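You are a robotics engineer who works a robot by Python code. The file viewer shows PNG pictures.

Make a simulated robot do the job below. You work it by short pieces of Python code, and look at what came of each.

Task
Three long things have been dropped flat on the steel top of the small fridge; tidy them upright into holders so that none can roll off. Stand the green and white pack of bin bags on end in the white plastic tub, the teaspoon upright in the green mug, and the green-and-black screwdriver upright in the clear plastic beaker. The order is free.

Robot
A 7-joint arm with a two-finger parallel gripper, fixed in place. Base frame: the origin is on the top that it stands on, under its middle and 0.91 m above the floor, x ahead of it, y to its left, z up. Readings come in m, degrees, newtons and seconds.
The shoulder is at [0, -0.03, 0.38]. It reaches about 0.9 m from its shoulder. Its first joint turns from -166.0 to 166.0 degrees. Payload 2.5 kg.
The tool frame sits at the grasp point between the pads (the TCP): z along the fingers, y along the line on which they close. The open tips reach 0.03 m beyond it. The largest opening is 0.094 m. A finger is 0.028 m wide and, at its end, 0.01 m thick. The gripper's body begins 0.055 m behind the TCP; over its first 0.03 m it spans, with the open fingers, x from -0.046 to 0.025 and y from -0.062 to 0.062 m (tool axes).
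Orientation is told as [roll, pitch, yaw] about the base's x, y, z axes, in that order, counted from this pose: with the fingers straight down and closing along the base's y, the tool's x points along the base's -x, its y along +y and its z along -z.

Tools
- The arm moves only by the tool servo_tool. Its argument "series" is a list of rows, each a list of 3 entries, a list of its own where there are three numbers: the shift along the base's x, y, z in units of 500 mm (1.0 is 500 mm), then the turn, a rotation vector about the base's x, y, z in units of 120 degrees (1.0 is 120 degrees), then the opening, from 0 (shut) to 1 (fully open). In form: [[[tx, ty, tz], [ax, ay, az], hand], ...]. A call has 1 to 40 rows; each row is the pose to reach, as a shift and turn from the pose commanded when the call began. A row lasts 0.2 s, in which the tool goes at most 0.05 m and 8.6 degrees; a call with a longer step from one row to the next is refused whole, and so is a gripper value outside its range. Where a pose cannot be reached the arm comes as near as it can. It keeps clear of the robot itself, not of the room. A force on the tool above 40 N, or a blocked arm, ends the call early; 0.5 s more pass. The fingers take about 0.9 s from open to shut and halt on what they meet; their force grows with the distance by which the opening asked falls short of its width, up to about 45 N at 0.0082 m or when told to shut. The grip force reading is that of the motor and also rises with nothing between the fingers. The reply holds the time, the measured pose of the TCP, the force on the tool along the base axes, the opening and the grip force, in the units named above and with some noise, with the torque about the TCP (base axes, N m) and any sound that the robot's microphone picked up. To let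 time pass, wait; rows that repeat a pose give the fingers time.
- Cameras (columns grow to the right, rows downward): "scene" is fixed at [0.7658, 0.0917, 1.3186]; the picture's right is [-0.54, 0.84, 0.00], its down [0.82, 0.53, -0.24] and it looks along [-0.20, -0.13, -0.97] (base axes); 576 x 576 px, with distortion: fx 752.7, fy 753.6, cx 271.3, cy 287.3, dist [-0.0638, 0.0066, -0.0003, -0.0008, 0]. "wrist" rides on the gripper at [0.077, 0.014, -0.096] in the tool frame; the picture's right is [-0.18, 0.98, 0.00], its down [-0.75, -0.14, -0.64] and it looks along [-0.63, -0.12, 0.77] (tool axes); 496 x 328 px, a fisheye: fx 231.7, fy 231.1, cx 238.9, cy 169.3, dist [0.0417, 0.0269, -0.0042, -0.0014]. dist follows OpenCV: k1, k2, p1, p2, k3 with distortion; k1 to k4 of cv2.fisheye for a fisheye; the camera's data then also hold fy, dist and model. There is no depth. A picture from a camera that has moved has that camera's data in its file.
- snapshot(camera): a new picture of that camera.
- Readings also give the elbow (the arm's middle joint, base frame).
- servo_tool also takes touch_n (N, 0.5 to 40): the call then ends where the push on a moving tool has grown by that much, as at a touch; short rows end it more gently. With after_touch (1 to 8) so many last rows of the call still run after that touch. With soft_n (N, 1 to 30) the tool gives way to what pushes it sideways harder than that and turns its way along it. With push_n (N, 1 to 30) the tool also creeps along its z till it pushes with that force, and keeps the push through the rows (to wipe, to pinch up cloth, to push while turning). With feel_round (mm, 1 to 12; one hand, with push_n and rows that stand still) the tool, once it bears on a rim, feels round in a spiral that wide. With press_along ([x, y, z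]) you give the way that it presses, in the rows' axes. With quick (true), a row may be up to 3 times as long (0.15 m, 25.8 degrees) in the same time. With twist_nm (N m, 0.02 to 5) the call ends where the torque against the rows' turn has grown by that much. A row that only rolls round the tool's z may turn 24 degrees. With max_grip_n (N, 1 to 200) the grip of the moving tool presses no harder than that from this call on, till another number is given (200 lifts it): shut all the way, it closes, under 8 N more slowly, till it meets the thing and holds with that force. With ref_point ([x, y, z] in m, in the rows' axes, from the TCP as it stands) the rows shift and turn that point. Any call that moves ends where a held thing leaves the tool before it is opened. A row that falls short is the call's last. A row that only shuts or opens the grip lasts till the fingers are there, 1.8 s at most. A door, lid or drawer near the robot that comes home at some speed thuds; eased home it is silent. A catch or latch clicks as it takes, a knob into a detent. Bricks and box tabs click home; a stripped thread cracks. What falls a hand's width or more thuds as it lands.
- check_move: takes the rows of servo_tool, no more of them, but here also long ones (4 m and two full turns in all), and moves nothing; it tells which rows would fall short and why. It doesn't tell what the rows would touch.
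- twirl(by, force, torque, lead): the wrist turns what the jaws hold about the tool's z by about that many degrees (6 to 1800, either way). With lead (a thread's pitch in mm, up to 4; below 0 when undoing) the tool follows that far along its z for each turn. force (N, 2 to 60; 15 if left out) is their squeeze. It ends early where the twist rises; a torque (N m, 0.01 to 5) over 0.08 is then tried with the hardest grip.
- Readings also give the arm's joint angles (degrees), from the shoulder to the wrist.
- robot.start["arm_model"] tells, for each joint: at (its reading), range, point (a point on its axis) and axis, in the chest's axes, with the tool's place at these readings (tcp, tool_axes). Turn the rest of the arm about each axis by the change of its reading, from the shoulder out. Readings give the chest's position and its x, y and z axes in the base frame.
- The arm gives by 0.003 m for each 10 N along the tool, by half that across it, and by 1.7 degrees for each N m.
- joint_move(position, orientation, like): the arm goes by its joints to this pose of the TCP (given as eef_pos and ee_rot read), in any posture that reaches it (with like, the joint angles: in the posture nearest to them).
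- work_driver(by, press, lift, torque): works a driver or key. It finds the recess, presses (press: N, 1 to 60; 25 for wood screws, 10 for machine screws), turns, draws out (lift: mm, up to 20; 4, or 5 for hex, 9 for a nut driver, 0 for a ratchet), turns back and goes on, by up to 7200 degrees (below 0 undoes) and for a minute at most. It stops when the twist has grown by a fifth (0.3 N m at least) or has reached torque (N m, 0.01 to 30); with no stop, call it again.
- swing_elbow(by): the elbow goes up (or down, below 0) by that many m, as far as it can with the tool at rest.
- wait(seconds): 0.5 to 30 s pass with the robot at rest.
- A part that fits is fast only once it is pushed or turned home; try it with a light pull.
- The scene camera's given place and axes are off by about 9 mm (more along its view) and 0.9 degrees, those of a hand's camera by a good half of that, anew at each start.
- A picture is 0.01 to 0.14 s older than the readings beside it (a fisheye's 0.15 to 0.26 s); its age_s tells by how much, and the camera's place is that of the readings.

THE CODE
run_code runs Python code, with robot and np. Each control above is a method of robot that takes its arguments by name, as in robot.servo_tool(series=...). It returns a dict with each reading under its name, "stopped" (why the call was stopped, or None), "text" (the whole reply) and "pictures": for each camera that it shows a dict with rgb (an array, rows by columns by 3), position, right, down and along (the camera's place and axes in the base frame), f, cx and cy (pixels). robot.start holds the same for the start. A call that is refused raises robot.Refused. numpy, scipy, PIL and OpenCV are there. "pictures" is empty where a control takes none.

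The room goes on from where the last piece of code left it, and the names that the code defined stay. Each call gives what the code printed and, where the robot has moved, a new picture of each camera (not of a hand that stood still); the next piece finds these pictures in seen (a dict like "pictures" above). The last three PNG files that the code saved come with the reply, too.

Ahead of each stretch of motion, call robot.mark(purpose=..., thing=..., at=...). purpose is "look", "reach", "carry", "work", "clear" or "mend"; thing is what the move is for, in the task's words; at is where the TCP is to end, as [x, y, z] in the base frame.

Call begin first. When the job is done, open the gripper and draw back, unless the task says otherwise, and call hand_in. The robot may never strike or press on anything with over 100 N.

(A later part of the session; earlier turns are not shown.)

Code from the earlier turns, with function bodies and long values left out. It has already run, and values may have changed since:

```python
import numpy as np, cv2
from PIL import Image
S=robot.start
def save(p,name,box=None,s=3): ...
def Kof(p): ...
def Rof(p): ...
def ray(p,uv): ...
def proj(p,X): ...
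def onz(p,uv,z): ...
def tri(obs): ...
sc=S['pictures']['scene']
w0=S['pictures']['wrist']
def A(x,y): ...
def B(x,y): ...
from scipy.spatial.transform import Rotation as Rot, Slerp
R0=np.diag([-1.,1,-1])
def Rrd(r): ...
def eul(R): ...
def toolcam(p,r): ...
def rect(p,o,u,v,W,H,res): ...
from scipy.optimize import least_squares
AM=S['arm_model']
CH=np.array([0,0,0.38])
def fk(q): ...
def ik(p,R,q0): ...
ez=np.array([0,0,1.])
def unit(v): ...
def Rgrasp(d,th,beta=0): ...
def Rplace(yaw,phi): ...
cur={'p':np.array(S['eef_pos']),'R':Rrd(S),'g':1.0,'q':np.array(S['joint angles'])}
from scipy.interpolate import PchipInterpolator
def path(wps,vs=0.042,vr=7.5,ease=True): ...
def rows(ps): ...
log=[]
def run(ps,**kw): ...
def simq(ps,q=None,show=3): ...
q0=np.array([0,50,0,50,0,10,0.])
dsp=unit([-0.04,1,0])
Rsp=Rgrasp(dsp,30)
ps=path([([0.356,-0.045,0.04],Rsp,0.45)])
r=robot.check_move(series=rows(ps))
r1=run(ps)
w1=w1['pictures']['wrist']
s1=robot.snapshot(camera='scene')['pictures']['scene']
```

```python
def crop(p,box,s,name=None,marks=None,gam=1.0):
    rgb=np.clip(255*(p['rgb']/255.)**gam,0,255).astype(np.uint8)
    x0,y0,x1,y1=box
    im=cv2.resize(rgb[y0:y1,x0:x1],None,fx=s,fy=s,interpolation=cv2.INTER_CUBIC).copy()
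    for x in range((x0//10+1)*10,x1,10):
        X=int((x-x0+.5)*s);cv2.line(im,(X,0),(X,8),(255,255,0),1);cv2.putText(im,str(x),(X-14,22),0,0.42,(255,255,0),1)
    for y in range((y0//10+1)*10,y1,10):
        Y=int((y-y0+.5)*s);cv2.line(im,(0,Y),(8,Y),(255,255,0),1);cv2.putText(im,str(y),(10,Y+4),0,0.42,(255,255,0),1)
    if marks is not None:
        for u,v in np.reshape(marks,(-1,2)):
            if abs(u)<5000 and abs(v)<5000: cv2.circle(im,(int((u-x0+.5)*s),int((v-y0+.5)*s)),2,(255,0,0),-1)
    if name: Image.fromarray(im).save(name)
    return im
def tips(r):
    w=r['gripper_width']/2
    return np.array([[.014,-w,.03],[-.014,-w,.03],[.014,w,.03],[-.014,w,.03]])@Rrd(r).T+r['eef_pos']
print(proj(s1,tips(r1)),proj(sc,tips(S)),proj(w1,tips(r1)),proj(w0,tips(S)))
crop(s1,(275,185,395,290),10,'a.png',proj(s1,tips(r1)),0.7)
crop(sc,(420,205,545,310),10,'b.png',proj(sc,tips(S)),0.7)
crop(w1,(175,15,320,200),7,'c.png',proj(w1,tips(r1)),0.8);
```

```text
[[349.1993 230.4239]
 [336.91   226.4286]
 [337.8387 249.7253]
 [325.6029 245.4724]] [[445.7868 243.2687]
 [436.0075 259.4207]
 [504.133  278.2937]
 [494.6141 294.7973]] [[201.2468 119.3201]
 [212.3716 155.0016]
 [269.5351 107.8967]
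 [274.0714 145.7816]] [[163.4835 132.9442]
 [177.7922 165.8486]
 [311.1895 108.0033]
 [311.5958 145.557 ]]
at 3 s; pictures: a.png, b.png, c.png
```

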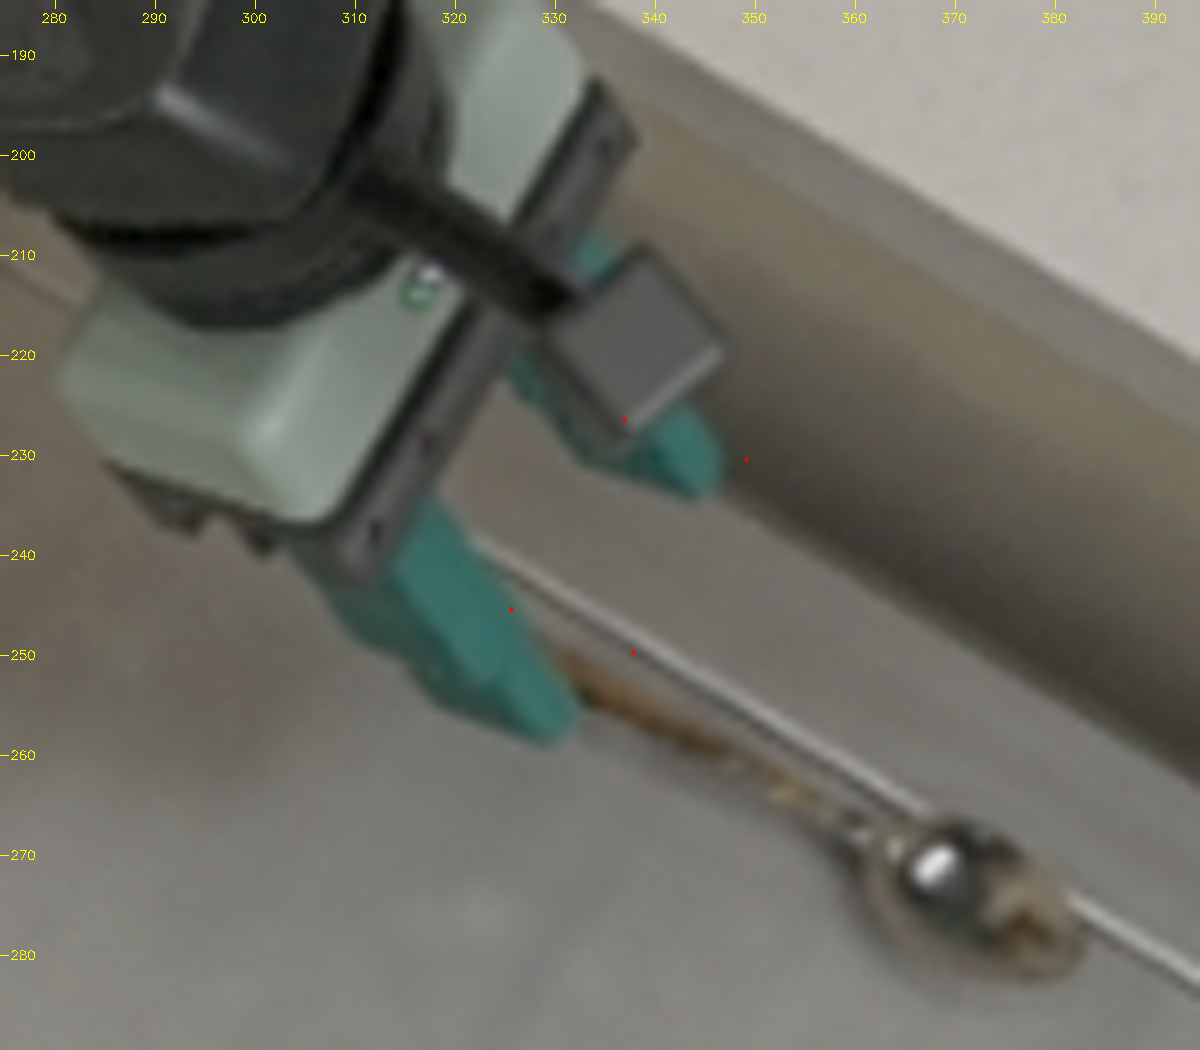

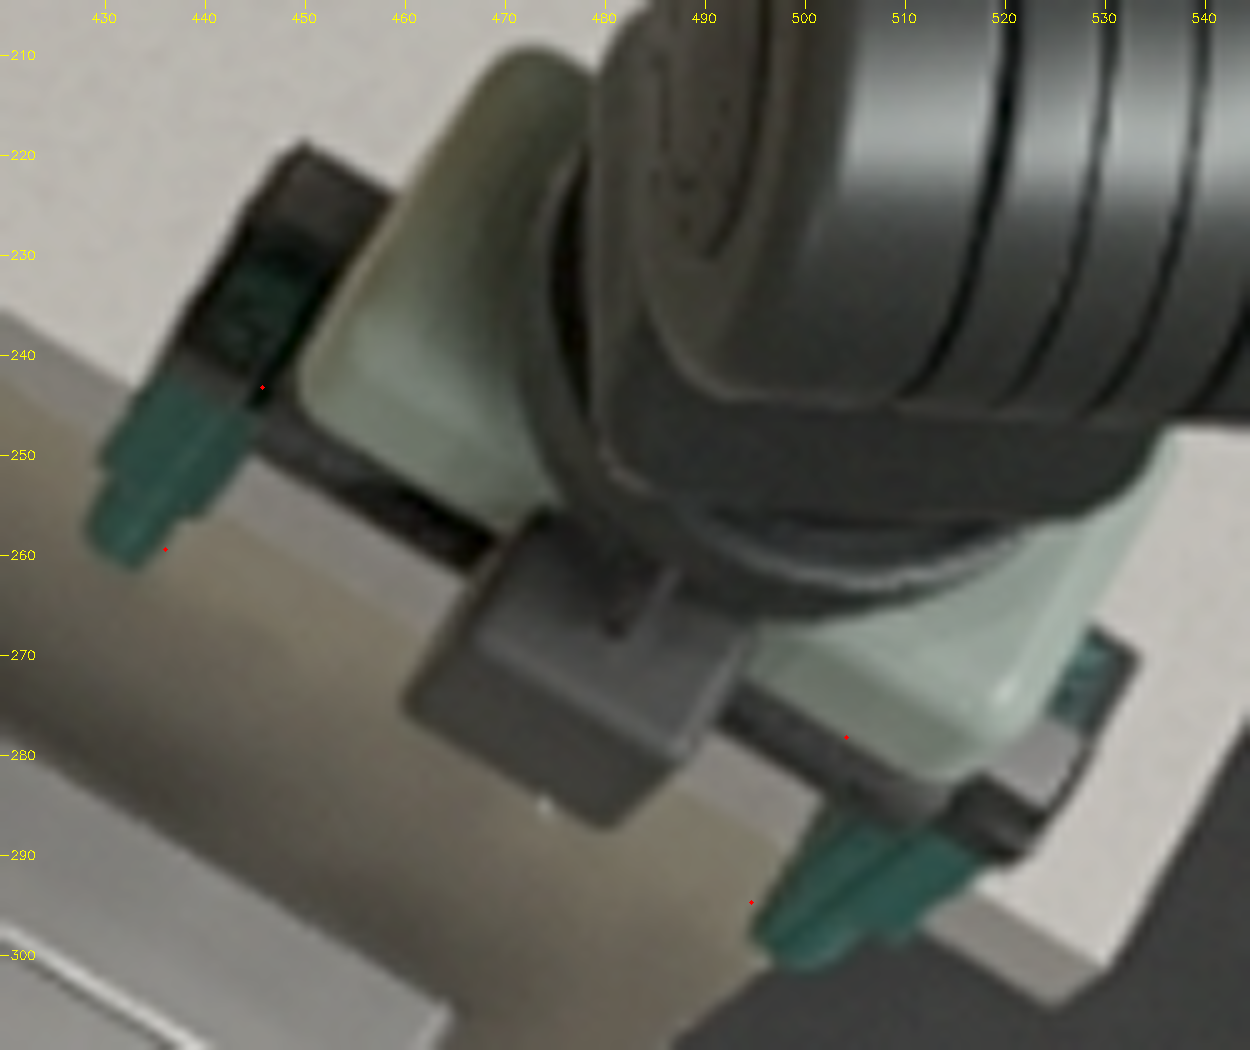

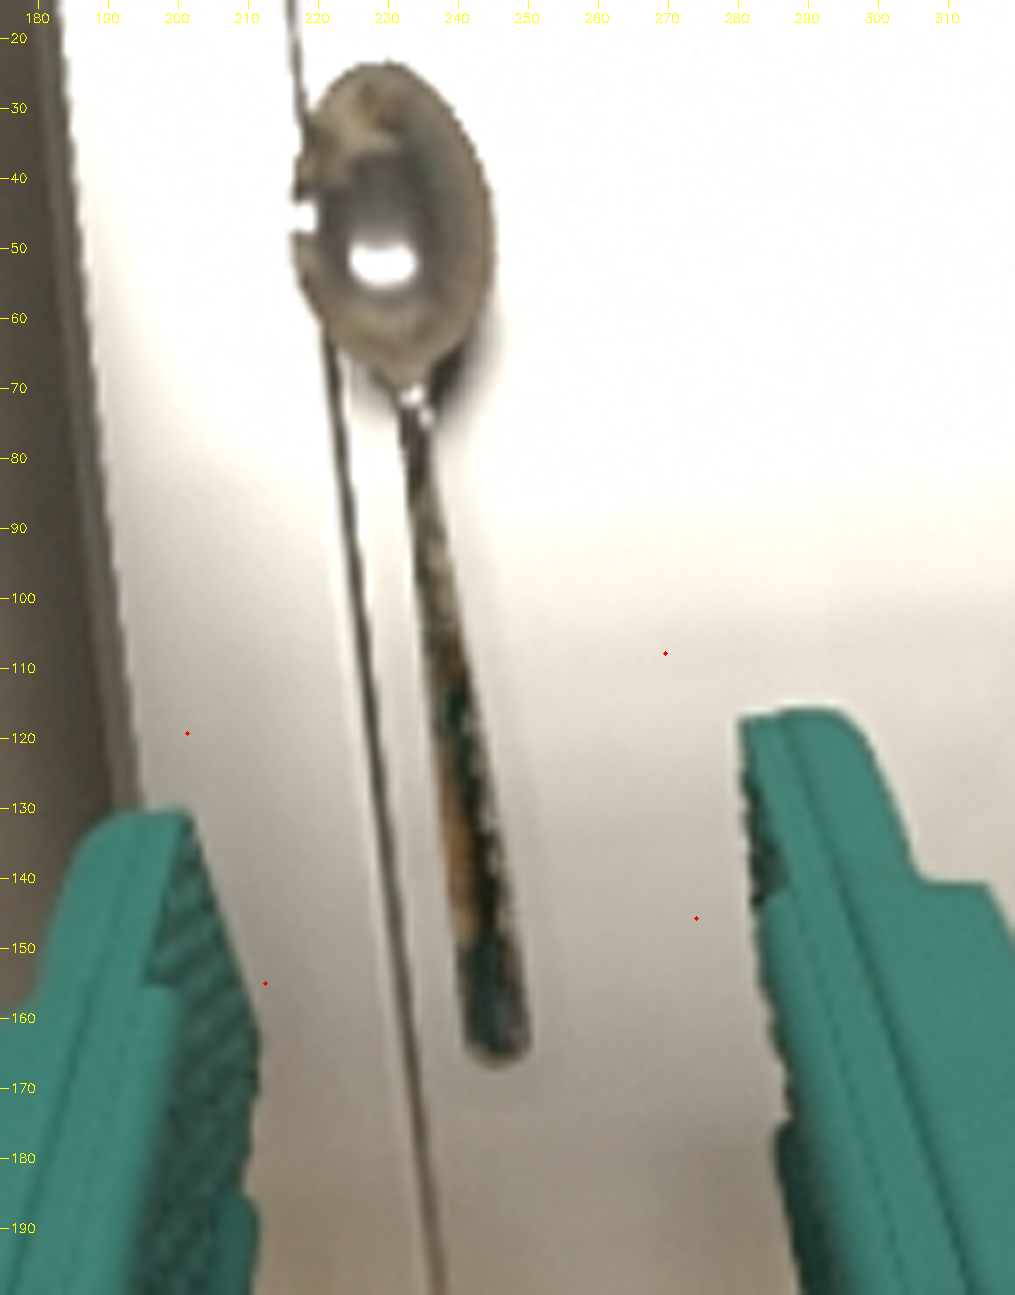

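```python
for p in (r1['pictures'].get('wrist'),w1,seen['wrist'],robot.snapshot(camera='wrist')['pictures']['wrist']):
    if p is None: print(None); continue
    t=toolcam(p,r1); print(p['position'],p['age_s'],{k:t[k] for k in('position','right','down','along')},p['f'],p['cx'],p['cy'])
print(robot.snapshot(camera='wrist')['text'])
w1b=p
Image.fromarray(np.hstack([crop(w1,(150,100,350,250),4),crop(w1b,(150,100,350,250),4)])).save('a.png')
crop(w0,(130,95,370,230),6,'b.png');
```

```text
None
[ 0.3675 -0.0297  0.1616] 0.236 {'position': array([ 0.0749,  0.0137, -0.0969]), 'right': array([-0.1817,  0.9834, -0.0005]), 'down': array([-0.7532, -0.1395, -0.6428]), 'along': array([-0.6323, -0.1164,  0.766 ])} 231.7 238.9 169.3
[ 0.3675 -0.0297  0.1616] 0.236 {'position': array([ 0.0749,  0.0137, -0.0969]), 'right': array([-0.1817,  0.9834, -0.0005]), 'down': array([-0.7532, -0.1395, -0.6428]), 'along': array([-0.6323, -0.1164,  0.766 ])} 231.7 238.9 169.3
[ 0.3675 -0.0297  0.1616] 0.236 {'position': array([ 0.0749,  0.0137, -0.0969]), 'right': array([-0.1817,  0.9834, -0.0005]), 'down': array([-0.7532, -0.1395, -0.6428]), 'along': array([-0.6323, -0.1164,  0.766 ])} 231.7 238.9 169.3
taken
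at 3 s; pictures: a.png, b.png
```

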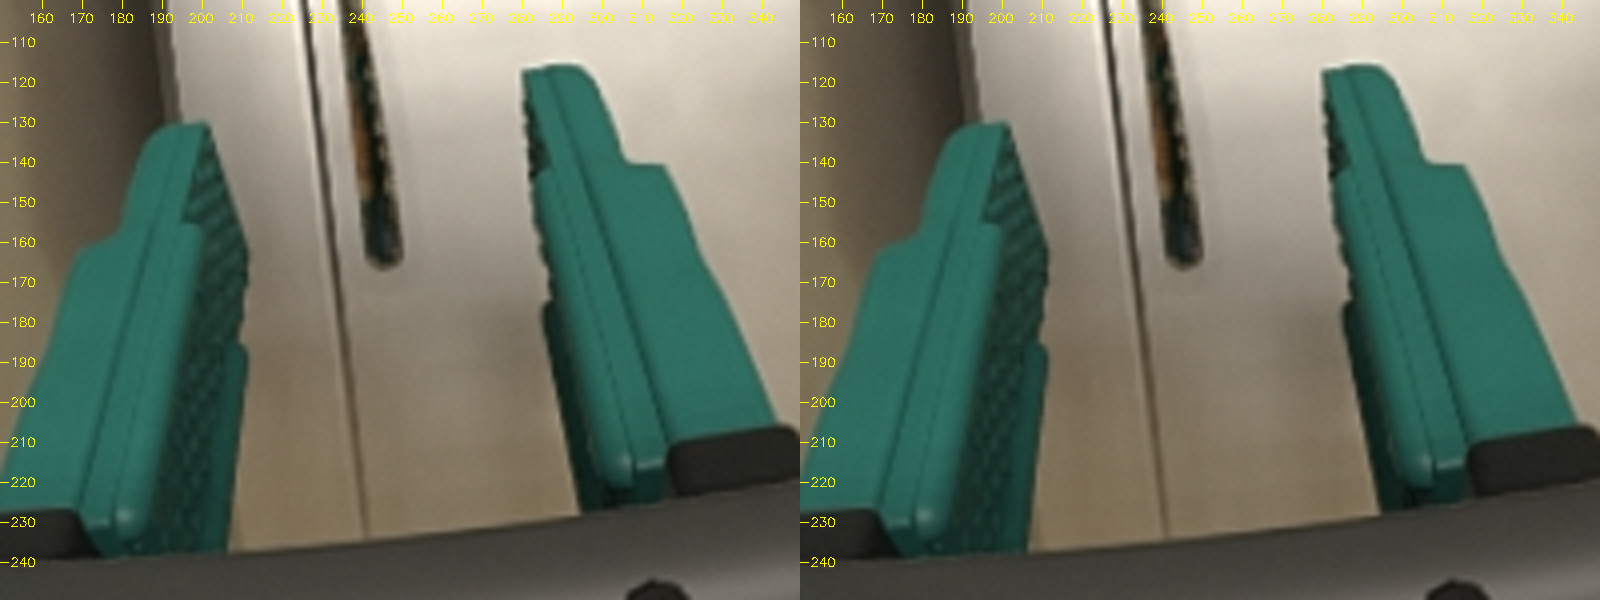

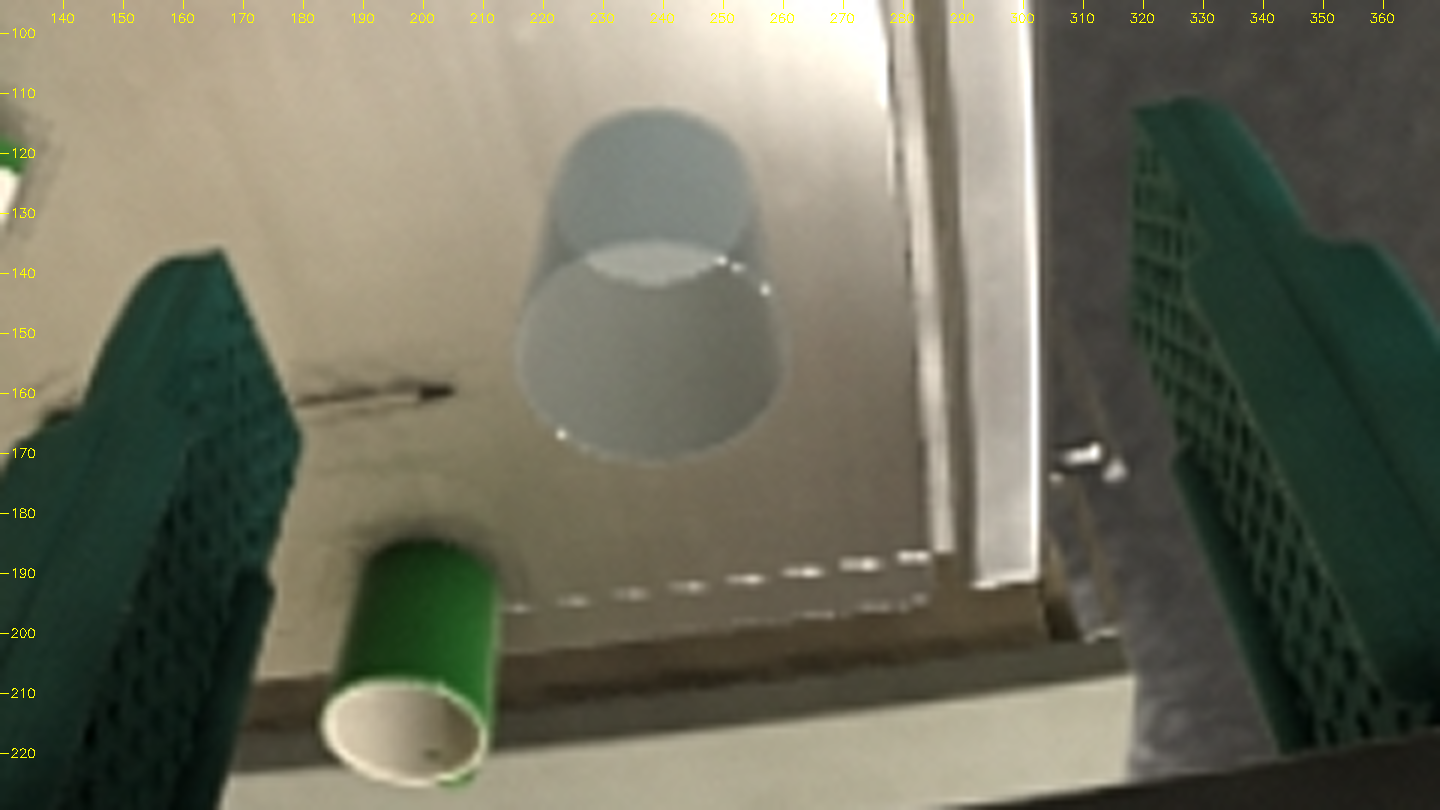

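```python
Rct=R0.T@Rof(w0); u_,_,v_=np.linalg.svd(Rct); Rct=u_@v_; pct=np.array([0.077,0.014,-0.096])
def tcp_of(p):
    u,_,v=np.linalg.svd(Rof(p)@Rct.T);R=u@v; return p['position']-R@pct,R
for p in (w0,w1): a,b=tcp_of(p); print(a,eul(b))
def corr(p,x):
    q=dict(p)
    if p['model']=='fisheye':
        _,R=tcp_of(p); q['position']=p['position']+R@x[0:3]; Rn=Rof(p)@Rot.from_rotvec(x[3:6]).as_matrix()
    else:
        q['position']=p['position']+Rof(p)@x[6:9]; Rn=Rof(p)@Rot.from_rotvec(x[9:12]).as_matrix()
    q['right'],q['down'],q['along']=Rn.T; return q
PTS={'corner':[(sc,A(533,25)),(w0,B(163,188))],'seamL':[(sc,A(503,68)),(w0,B(180,232))],'seamR':[(sc,A(1192,483)),(w0,B(800,46))],'seamFR':[(sc,A(790,1160)),(w0,B(855,565))],
'sdtip':[(sc,A(632,748)),(w0,(205.3,159.7)),(w1,B(1478,209))],'spend':[(sc,A(780,257)),(w0,(130.3,53.8)),(w1,(246,167))],'sptip':[(sc,(383,279.7)),(w0,(190,36.8)),(w1,(228.5,23.3))],
'mugtop':[(sc,A(433,880)),(w0,(197,216.3))],'bktop':[(sc,A(865,718)),(w0,(238.2,153.2))],'bkbot':[(sc,A(848,735)),(w0,(238.5,127.3))],
'c1':[(sc,A(590,402)),(w0,B(403,360)),(w1,B(1204,606))],'c2':[(sc,A(508,421)),(w0,B(388,406)),(w1,B(1280,683))],'c3':[(sc,A(517,120)),(w0,B(206,265))],'c4':[(sc,A(438,137)),(w0,B(198,316))]}
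TOP=['corner','seamL','seamR','seamFR']
# (camera picture, picture that gives the tool pose, gap key, sx, sy, pixel)
FIN=[(w0,w0,'g0',1,-1,(166.3,136)),(w0,w0,'g0',-1,-1,(179.8,166.5)),(w0,w0,'g0',1,1,(318.5,112)),(w0,w0,'g0',-1,1,(318,149)),
(w1,w1,'g1',1,-1,(201.5,130)),(w1,w1,'g1',-1,-1,(211.8,163)),(w1,w1,'g1',1,1,(280,117)),
(s1,w1,'g1',1,-1,(344.7,234.7)),(s1,w1,'g1',-1,-1,(333,230.7)),(s1,w1,'g1',1,1,(332.8,255)),(sc,w0,'g0',-1,-1,(433.3,261.8)),(sc,w0,'g0',-1,1,(494.3,298))]
GAP={'g0':(0.094,0.002),'g1':(0.0423,0.005)}; ZT=[-0.075,0.02]
def BA(verbose=True):
    names=list(PTS);gk=list(GAP)
    x0=np.r_[np.zeros(12),ZT[0],[GAP[k][0] for k in gk],np.concatenate([tri(PTS[k])[0] for k in names])]
    sig=np.array([.003]*3+[.006]*3+[.004,.004,.008]+[.009]*3);o=13+len(gk)
    def f(x,lab=None):
        res=list(x[:12]/sig)+[(x[12]-ZT[0])/ZT[1]]+[(x[13+i]-GAP[k][0])/GAP[k][1] for i,k in enumerate(gk)]
        cache={}
        def C(p):
            if id(p) not in cache: cache[id(p)]=corr(p,x)
            return cache[id(p)]
        for i,k in enumerate(names):
            X=x[o+3*i:o+3+3*i]
            for p,uv in PTS[k]:
                e=proj(C(p),X)[0]-uv;res+=list(e/0.8)
                if lab is not None: lab.setdefault(k,[]).append(e.round(1).tolist())
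            if k in TOP: res.append((X[2]-x[12])/0.001)
        for p,pt,g,sx,sy,uv in FIN:
            a,R=tcp_of(pt);X=a+R@np.array([sx*.014,sy*x[13+gk.index(g)]/2,.03]);e=proj(C(p),X)[0]-uv;res+=list(e/0.8)
            if lab is not None: lab.setdefault('fin',[]).append(e.round(1).tolist())
        return np.array(res)
    s=least_squares(f,x0,loss='soft_l1',x_scale=0.005);x=s.x;lab={};f(x,lab)
    sd=np.sqrt(np.diag(np.linalg.inv(s.jac.T@s.jac)))
    P={k:x[o+3*i:o+3+3*i] for i,k in enumerate(names)}
    if verbose:
        print('cal',x[:12],'\nzt',x[12],sd[12],'gaps',x[13:o])
        for i,k in enumerate(names): print(k,P[k],sd[o+3*i:o+3+3*i],lab[k])
        print(lab['fin'])
    return x[:12],x[12],P
cal,zt,P=BA()
```

```text
[0.3838 0.1769 0.3402] [-0.  0.  0.]
[ 0.3541 -0.0485  0.0399] [ -0.1186  30.2299 -87.6337]
cal [ 0.0031 -0.0015  0.002  -0.0015 -0.0036 -0.0061 -0.0003  0.0033  0.0062
  0.0098  0.0046  0.0063] 
zt -0.06610574534721492 0.0036256582513638515 gaps [0.0965 0.0484]
corner [ 0.2967 -0.279  -0.0663] [0.0023 0.0026 0.0037] [[0.5, -0.1], [-0.3, 0.7]]
seamL [ 0.3341 -0.2799 -0.0659] [0.0022 0.0025 0.0037] [[-0.3, 0.2], [-0.0, -0.6]]
seamR [ 0.3343  0.2357 -0.0661] [0.0016 0.0015 0.0037] [[-0.1, -0.1], [0.1, 0.0]]
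seamFR [ 0.8133  0.2335 -0.066 ] [0.0029 0.0022 0.0037] [[0.0, 0.2], [-0.3, -0.3]]
sdtip [ 0.6602  0.0291 -0.058 ] [0.002  0.0016 0.0025] [[0.9, 0.1], [0.4, -0.1], [0.2, 0.7]]
spend [ 0.3467 -0.0614 -0.0601] [0.0009 0.0014 0.0056] [[-0.7, -1.5], [0.2, 0.1], [0.1, -0.4]]
sptip [ 0.3463  0.0784 -0.0513] [0.0008 0.0012 0.0029] [[-0.2, 0.7], [-0.4, -0.2], [-0.2, -0.1]]
mugtop [ 0.7887 -0.0229  0.0289] [0.0023 0.0023 0.0041] [[-0.1, -0.1], [0.3, 0.0]]
bktop [0.5846 0.1337 0.0407] [0.0017 0.0014 0.0034] [[-0.1, -0.1], [0.2, 0.0]]
bkbot [ 0.5834  0.1338 -0.0672] [0.0019 0.0016 0.0047] [[-0.1, -0.1], [0.2, 0.0]]
c1 [ 0.4971 -0.107  -0.0388] [0.0015 0.0013 0.0028] [[-0.1, -0.4], [0.2, 0.9], [-0.2, -0.1]]
c2 [ 0.5346 -0.1421 -0.0405] [0.0017 0.0016 0.0027] [[0.3, 0.3], [-0.1, 0.6], [-0.2, 0.1]]
c3 [ 0.3671 -0.2452 -0.0382] [0.0019 0.0026 0.0046] [[0.0, 0.0], [-0.0, -0.0]]
c4 [ 0.4041 -0.2809 -0.0377] [0.002  0.0027 0.0047] [[0.0, 0.3], [-0.4, -0.1]]
[[-0.2, -0.3], [0.4, 1.9], [-0.0, -0.3], [-0.1, -0.0], [-0.1, -0.9], [0.7, 0.7], [-0.4, -0.3], [0.8, -1.5], [0.1, -1.4], [-0.2, 0.4], [0.0, 0.6], [-0.3, 0.4]]
at 3 s; pictures: none, as the robot has not moved
```

```python
def topview(p,x0,x1,y0,y1,z,res=0.0002,name=None,gam=0.8,step=0.01):
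    "rows: x from x1 (top) to x0; columns: y from y1 (left) to y0"
    W=int((y1-y0)/res);H=int((x1-x0)/res)
    im=rect(corr(p,cal),[x1,y1,z],[0,-1,0],[-1,0,0],W,H,res);im=np.clip(255*(im/255.)**gam,0,255).astype(np.uint8).copy()
    ov=im.copy()
    for x in np.arange(np.ceil(x0/step)*step,x1,step):
        Y=int(round((x1-x)/res));cv2.line(ov,(0,Y),(W,Y),(0,160,255),1);cv2.putText(im,'%.2f'%x,(2,Y-2),0,0.4,(255,0,0),1);cv2.putText(ov,'%.2f'%x,(2,Y-2),0,0.4,(255,0,0),1)
    for y in np.arange(np.ceil(y0/step)*step,y1,step):
        X=int(round((y1-y)/res));cv2.line(ov,(X,0),(X,H),(0,160,255),1);cv2.putText(im,'%.2f'%y,(X+2,12),0,0.4,(255,0,0),1);cv2.putText(ov,'%.2f'%y,(X+2,12),0,0.4,(255,0,0),1)
    im=cv2.addWeighted(im,.65,ov,.35,0)
    if name: Image.fromarray(im).save(name)
    return im
Image.fromarray(np.vstack([topview(p,0.32,0.375,-0.08,0.09,-0.058,0.00015) for p in (w1,w0,sc)])).save('a.png')
```

```text
at 3 s; pictures: a.png
```

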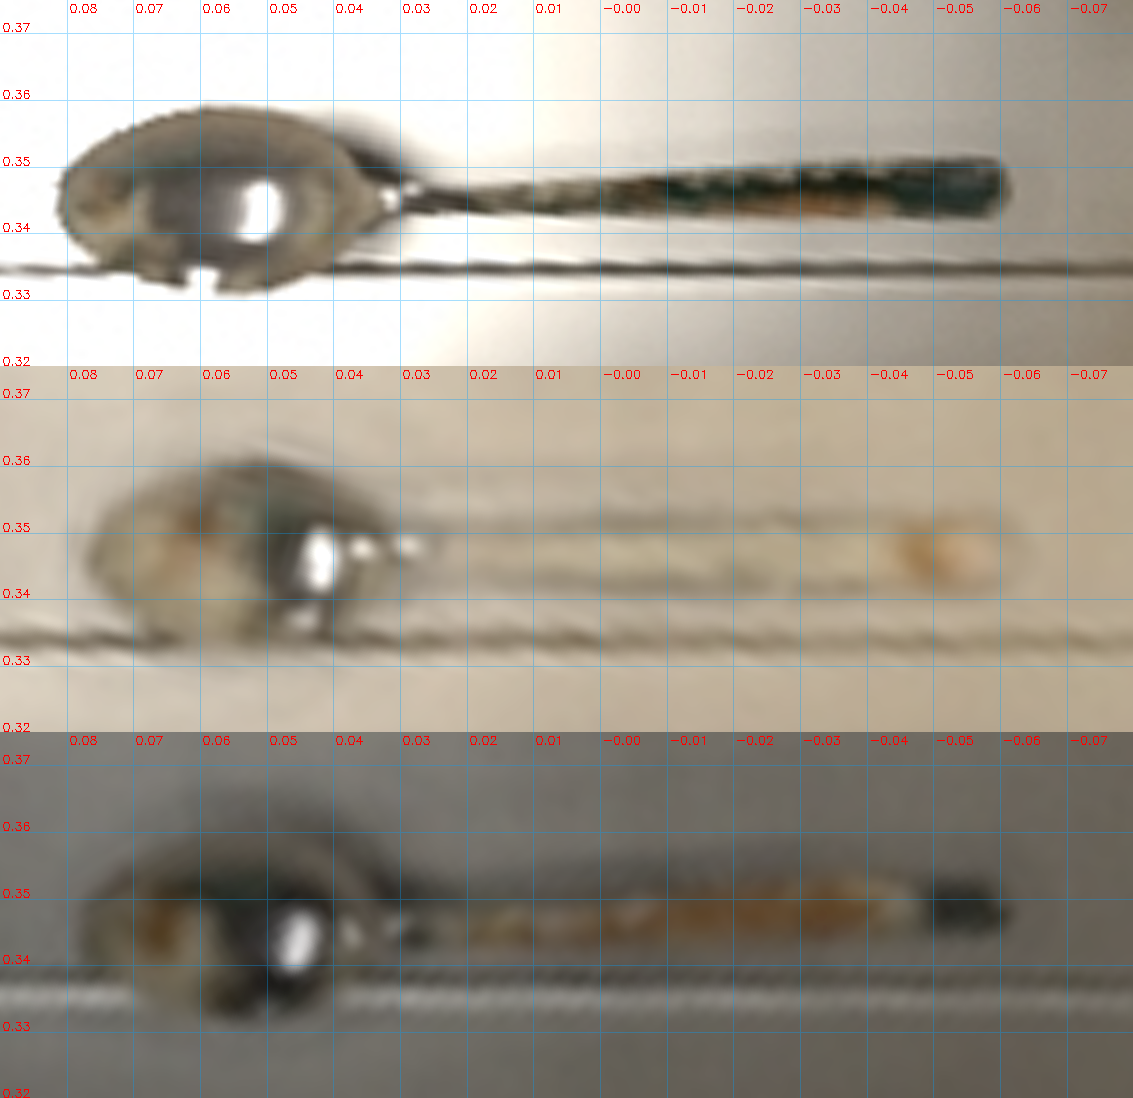

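```python
cur['p']=np.array([0.3544,-0.0468,0.040])
dsp=unit([-0.02,1,0]); Rsp=Rgrasp(dsp,30)
robot.mark(purpose='reach',thing='teaspoon',at=[0.3465,-0.039,-0.033])
r2=run(path([([0.3465,-0.039,-0.019],Rsp,0.25)],vs=0.02))
w2=robot.snapshot(camera='wrist')['pictures']['wrist']; s2=robot.snapshot(camera='scene')['pictures']['scene']
print(tcp_of(w2)[0],eul(tcp_of(w2)[1]))
crop(w2,(160,0,330,220),6,'a.png',None,0.8);crop(s2,(275,185,395,290),10,'b.png',None,0.7);
```

```text
time_s: 5.1
eef_pos: [0.3461, -0.0389, -0.0195]
ee_rot: [0.0, 29.9, -88.8]
contact_force: [-0.8, 0.1, 0.6]
torque: [0.03, -0.02, 0.03]
gripper_width: 0.0237
grasp_force: 0.1
joint angles: [32.5, 69.5, 15.7, 116.8, 55.6, 14.5, 7.5]
elbow: [0.3058, -0.2154, 0.4706]
joints allow a turn about the tool's z of: [180.0, -300.0]
chest position: [-0.0003, 0.0014, 0.3804]
chest axes: [[1.0, 0.0, 0.0], [0.0, 1.0, 0.0], [0.0, 0.0, 1.0]]
[ 0.3444 -0.0402 -0.0195] [  0.0532  29.9457 -88.7793]
at 5 s; pictures: scene, wrist, a.png, b.png
```

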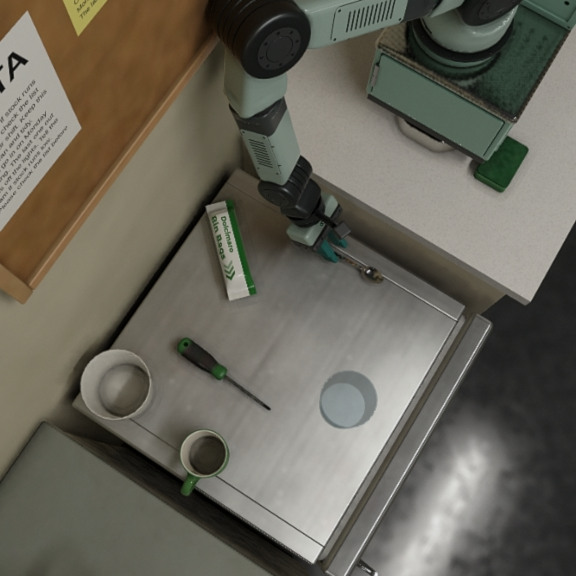

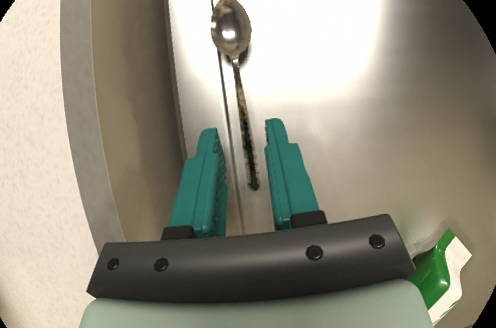

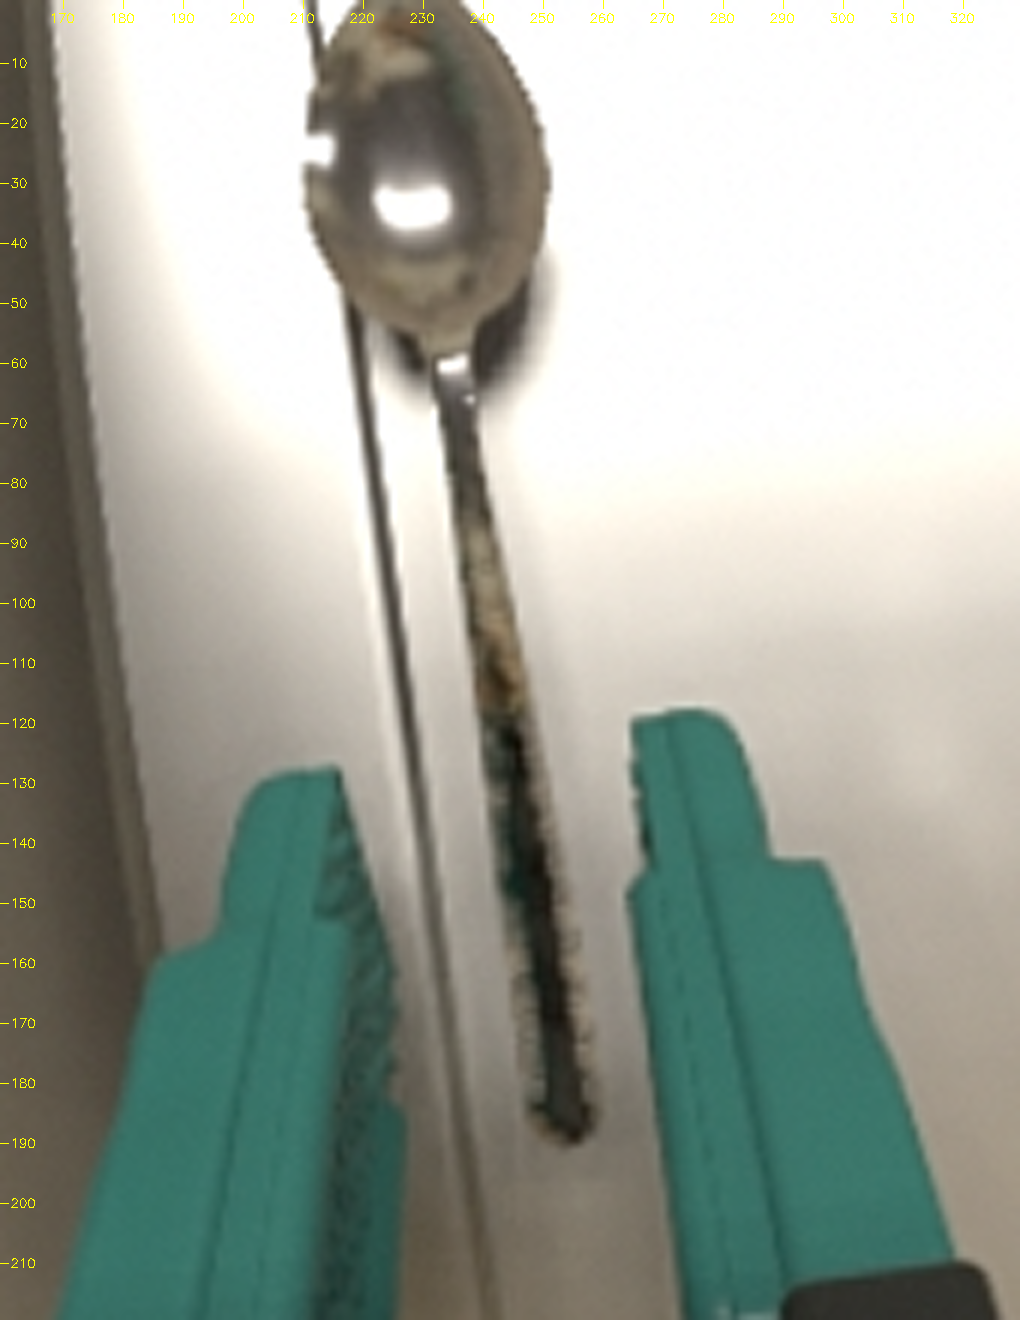

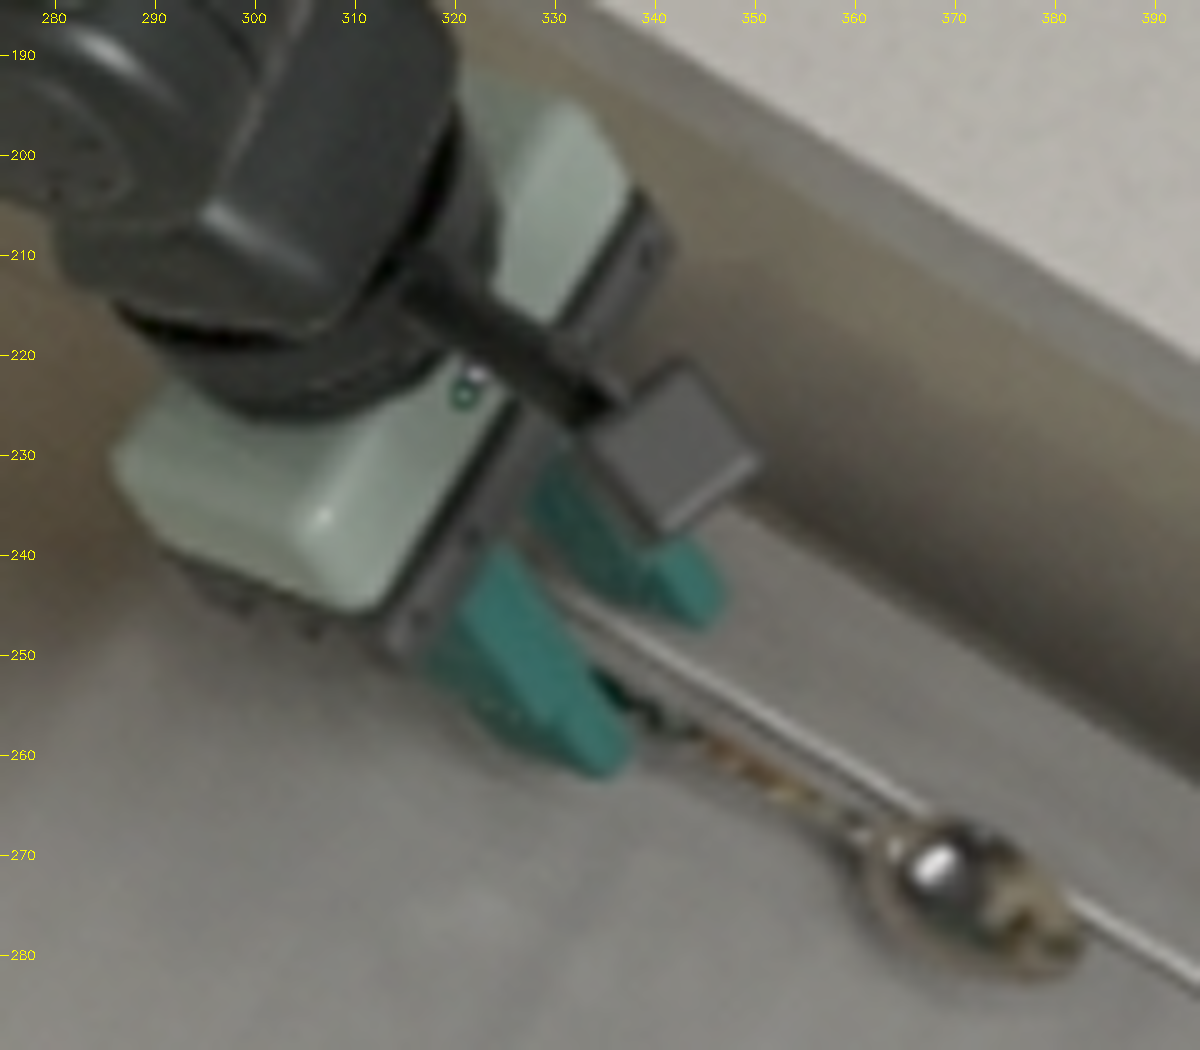

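```python
PTS['spend'].append((w2,(254.7,190)));PTS['c1'].append((w2,(450.5,228.5)));PTS['c2'].append((w2,(471.5,254.5)))
GAP['g2']=(0.03,0.005)
FIN+=[(w2,w2,'g2',1,-1,(215.8,127.3)),(w2,w2,'g2',-1,-1,(225.6,162)),(w2,w2,'g2',1,1,(264.8,119.2)),(s2,w2,'g2',1,-1,(344.5,247.7)),(s2,w2,'g2',1,1,(337.8,258.5))]
cal,zt,P=BA()
csc=corr(sc,cal);cw0=corr(w0,cal)
print('counter corner',onz(csc,(241.5,130.5),0),onz(csc,(330,0),0),'far counter',onz(csc,(46,421),0))
crop(s2,(130,0,350,170),6,'a.png',proj(csc,fk(cur['q'])[2]),0.7);crop(w0,(0,250,110,328),10,'b.png');crop(sc,(0,220,110,320),10,'c.png');
```

```text
cal [ 0.0031 -0.0015  0.0021 -0.0014 -0.0043 -0.0059 -0.0006  0.0042  0.0085
  0.0109  0.0054  0.0068] 
zt -0.06486225109989358 0.0034306260859290312 gaps [0.0964 0.0484 0.03  ]
corner [ 0.2962 -0.278  -0.0651] [0.0022 0.0025 0.0035] [[0.4, -0.0], [-0.4, 0.6]]
seamL [ 0.3335 -0.2789 -0.0647] [0.0022 0.0024 0.0035] [[-0.3, 0.3], [-0.0, -0.7]]
seamR [ 0.3341  0.2355 -0.0649] [0.0016 0.0014 0.0035] [[-0.1, -0.1], [0.2, 0.0]]
seamFR [ 0.8119  0.2329 -0.0648] [0.0028 0.0021 0.0035] [[0.0, 0.1], [-0.3, -0.2]]
sdtip [ 0.6592  0.029  -0.0574] [0.0019 0.0016 0.0023] [[0.8, 0.1], [0.4, -0.1], [0.2, 0.6]]
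spend [ 0.3464 -0.0612 -0.0592] [0.0007 0.0013 0.0051] [[-0.9, -1.5], [0.1, 0.1], [-0.3, -0.3], [0.2, -0.1]]
sptip [ 0.3462  0.0785 -0.0511] [0.0008 0.0012 0.0028] [[-0.4, 0.9], [-0.3, -0.1], [-0.3, -0.1]]
mugtop [ 0.7873 -0.0228  0.0297] [0.0022 0.0022 0.004 ] [[-0.1, -0.1], [0.3, 0.0]]
bktop [0.5838 0.1336 0.0414] [0.0016 0.0014 0.0033] [[-0.1, -0.1], [0.2, 0.0]]
bkbot [ 0.5825  0.1337 -0.0661] [0.0018 0.0015 0.0045] [[-0.1, -0.1], [0.2, 0.0]]
c1 [ 0.496  -0.1062 -0.0363] [0.0015 0.0011 0.0022] [[0.1, -0.6], [0.1, 1.0], [0.4, 0.1], [-0.4, -0.2]]
c2 [ 0.5337 -0.1417 -0.0399] [0.0016 0.0013 0.0021] [[0.2, 0.3], [-0.0, 0.4], [-0.4, 0.2], [0.1, -0.0]]
c3 [ 0.3665 -0.2442 -0.0369] [0.0019 0.0025 0.0044] [[0.0, 0.0], [-0.0, -0.0]]
c4 [ 0.4034 -0.2799 -0.0364] [0.002  0.0027 0.0045] [[0.0, 0.3], [-0.4, -0.1]]
[[-0.1, -0.2], [0.5, 2.1], [0.0, -0.1], [-0.1, 0.1], [-0.1, -0.7], [0.8, 0.9], [-0.4, -0.1], [0.4, -1.3], [-0.3, -1.2], [-0.6, 0.7], [-0.0, 0.6], [-0.3, 0.5], [-0.0, -0.6], [0.0, -0.0], [-0.3, -0.2], [1.5, -1.7], [0.3, 0.6]]
counter corner [ 0.2501 -0.2964  0.    ] [-0.0879 -0.3028  0.    ] far counter [ 0.8897 -0.2856  0.    ]
at 5 s; pictures: a.png, b.png, c.png
```

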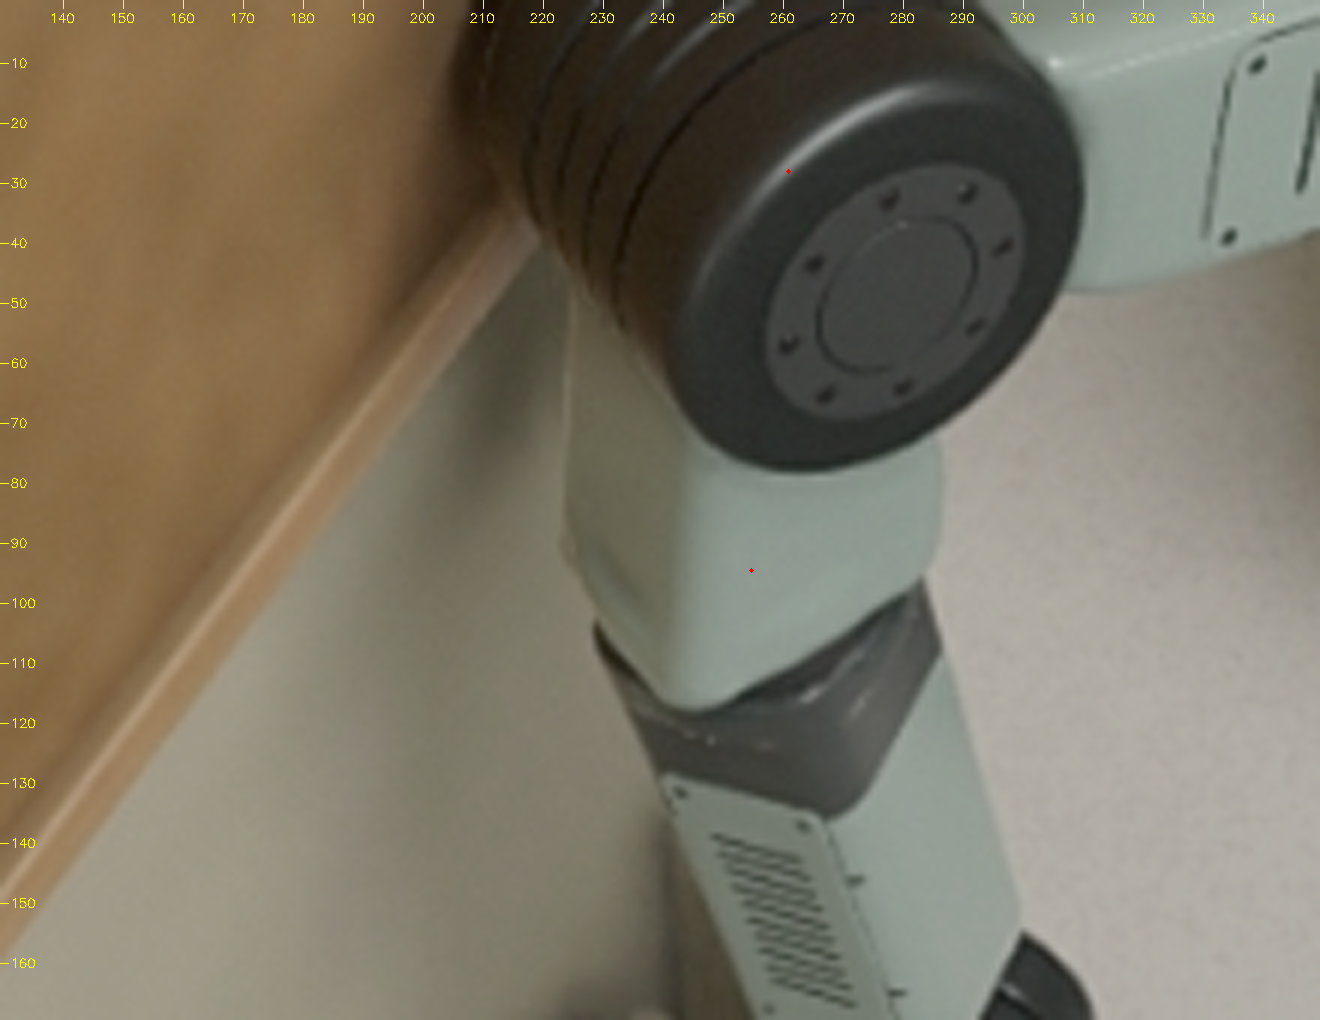

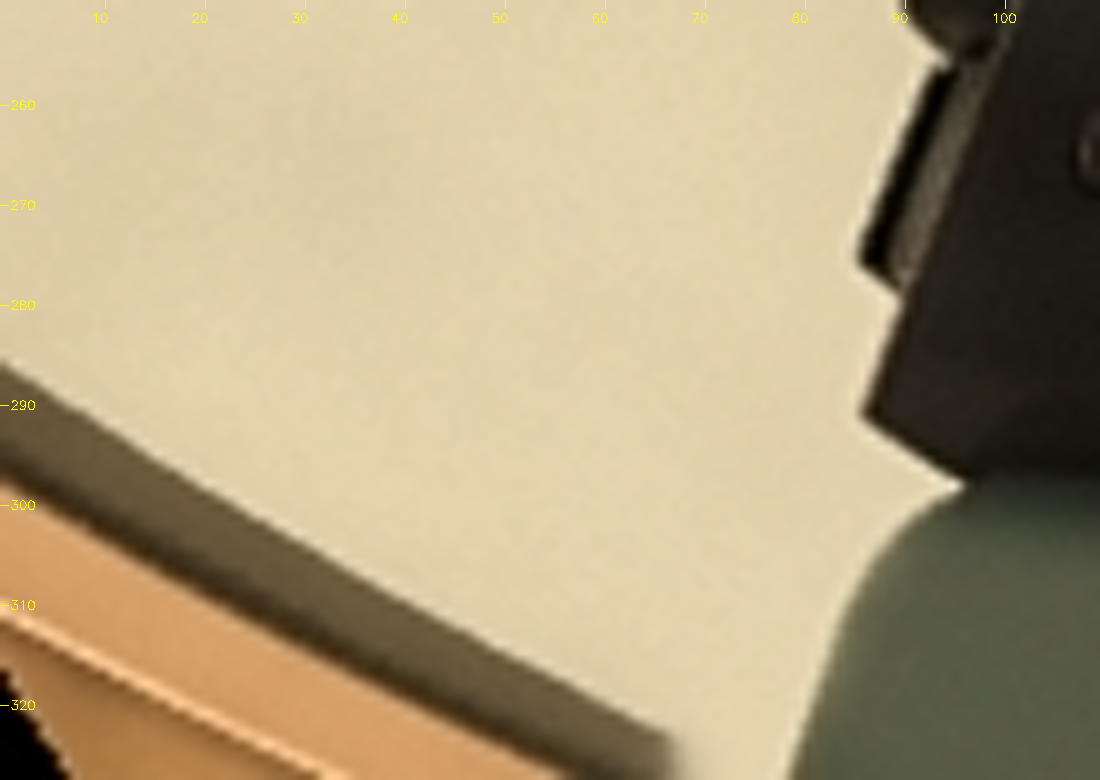

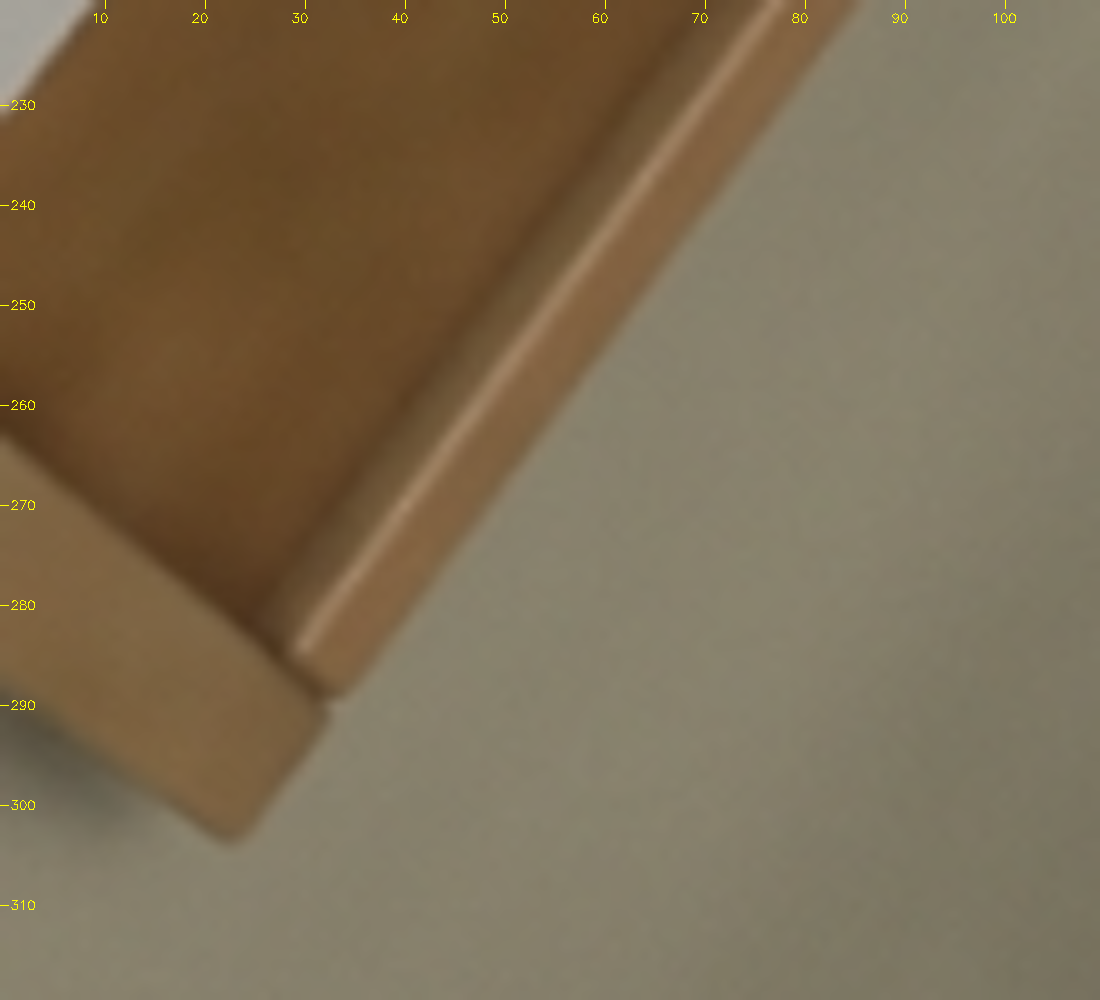

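```python
print('board front-bottom corner',tri([(csc,(23,304.5)),(cw0,(67,329))]))
def yz(obs):
    M=[];b=[]
    for p,uv in obs:
        d=ray(p,uv);n=unit([d[2],-d[1]]);M.append(n);b.append(n@p['position'][1:])
    return np.linalg.lstsq(np.array(M),np.array(b),rcond=None)[0]
print('front bottom edge',yz([(csc,(85.5,220)),(csc,(36,287)),(cw0,(0,297.5)),(cw0,(55,327))]))
print('front top edge',yz([(csc,(76.5,220)),(csc,(29.5,284)),(cw0,(0,310)),(cw0,(32,327))]))
d=ray(cw0,(30,304));print('wall if z same',[ (z,onz(cw0,(30,304),z)) for z in(0.38,0.39,0.40)])
q=cur['q'];pts=fk(q)[2]
ax=unit(np.cross(pts[3]-pts[1],pts[5]-pts[3]));print('elbow',pts[3],'axis',ax)
ax=ax*np.sign(ax[1]);u=unit(np.cross(ax,ez));v=np.cross(ax,u);t=np.linspace(0,2*np.pi,40)
mk=np.vstack([pts[3]+ax*h+0.046*(np.outer(np.cos(t),u)+np.outer(np.sin(t),v)) for h in(-0.045,0.045)])
print(mk[:,1].min())
crop(s2,(130,0,350,170),6,'a.png',proj(csc,mk),0.7);
simq([(cur['p']+[0,0,-0.007],cur['R'],0),(cur['p']+[0,0,-0.014],cur['R'],0)],show=1)
print(fk(ik(cur['p']+[0,0,-0.014],cur['R'],q)[0])[2][3],fk(ik(cur['p'],cur['R'],q)[0])[2][3])
```

```text
board front-bottom corner (array([ 0.749 , -0.2903,  0.3825]), [0.0042, 0.0042])
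front bottom edge [-0.2828  0.3912]
front top edge [-0.2841  0.411 ]
wall if z same [(0.38, array([ 0.581 , -0.2247,  0.38  ])), (0.39, array([ 0.5297, -0.1482,  0.39  ])), (0.4, array([ 0.4785, -0.0717,  0.4   ]))]
elbow [ 0.3049 -0.2123  0.4744] axis [0.4373 0.8629 0.2534]
-0.2743489473005543
0 [ 0.346 -0.039 -0.026] [ 32.  71.  16. 116.  56.  14.   7.] err 0.0 elbow [ 0.31 -0.21  0.47] wrist [ 0.35 -0.14  0.15]
1 [ 0.346 -0.039 -0.033] [ 33.  72.  16. 115.  56.  14.   7.] err 0.0 elbow [ 0.31 -0.21  0.46] wrist [ 0.35 -0.14  0.14]
[ 0.3075 -0.2149  0.4599] [ 0.3055 -0.2113  0.4745]
at 5 s; pictures: a.png
```

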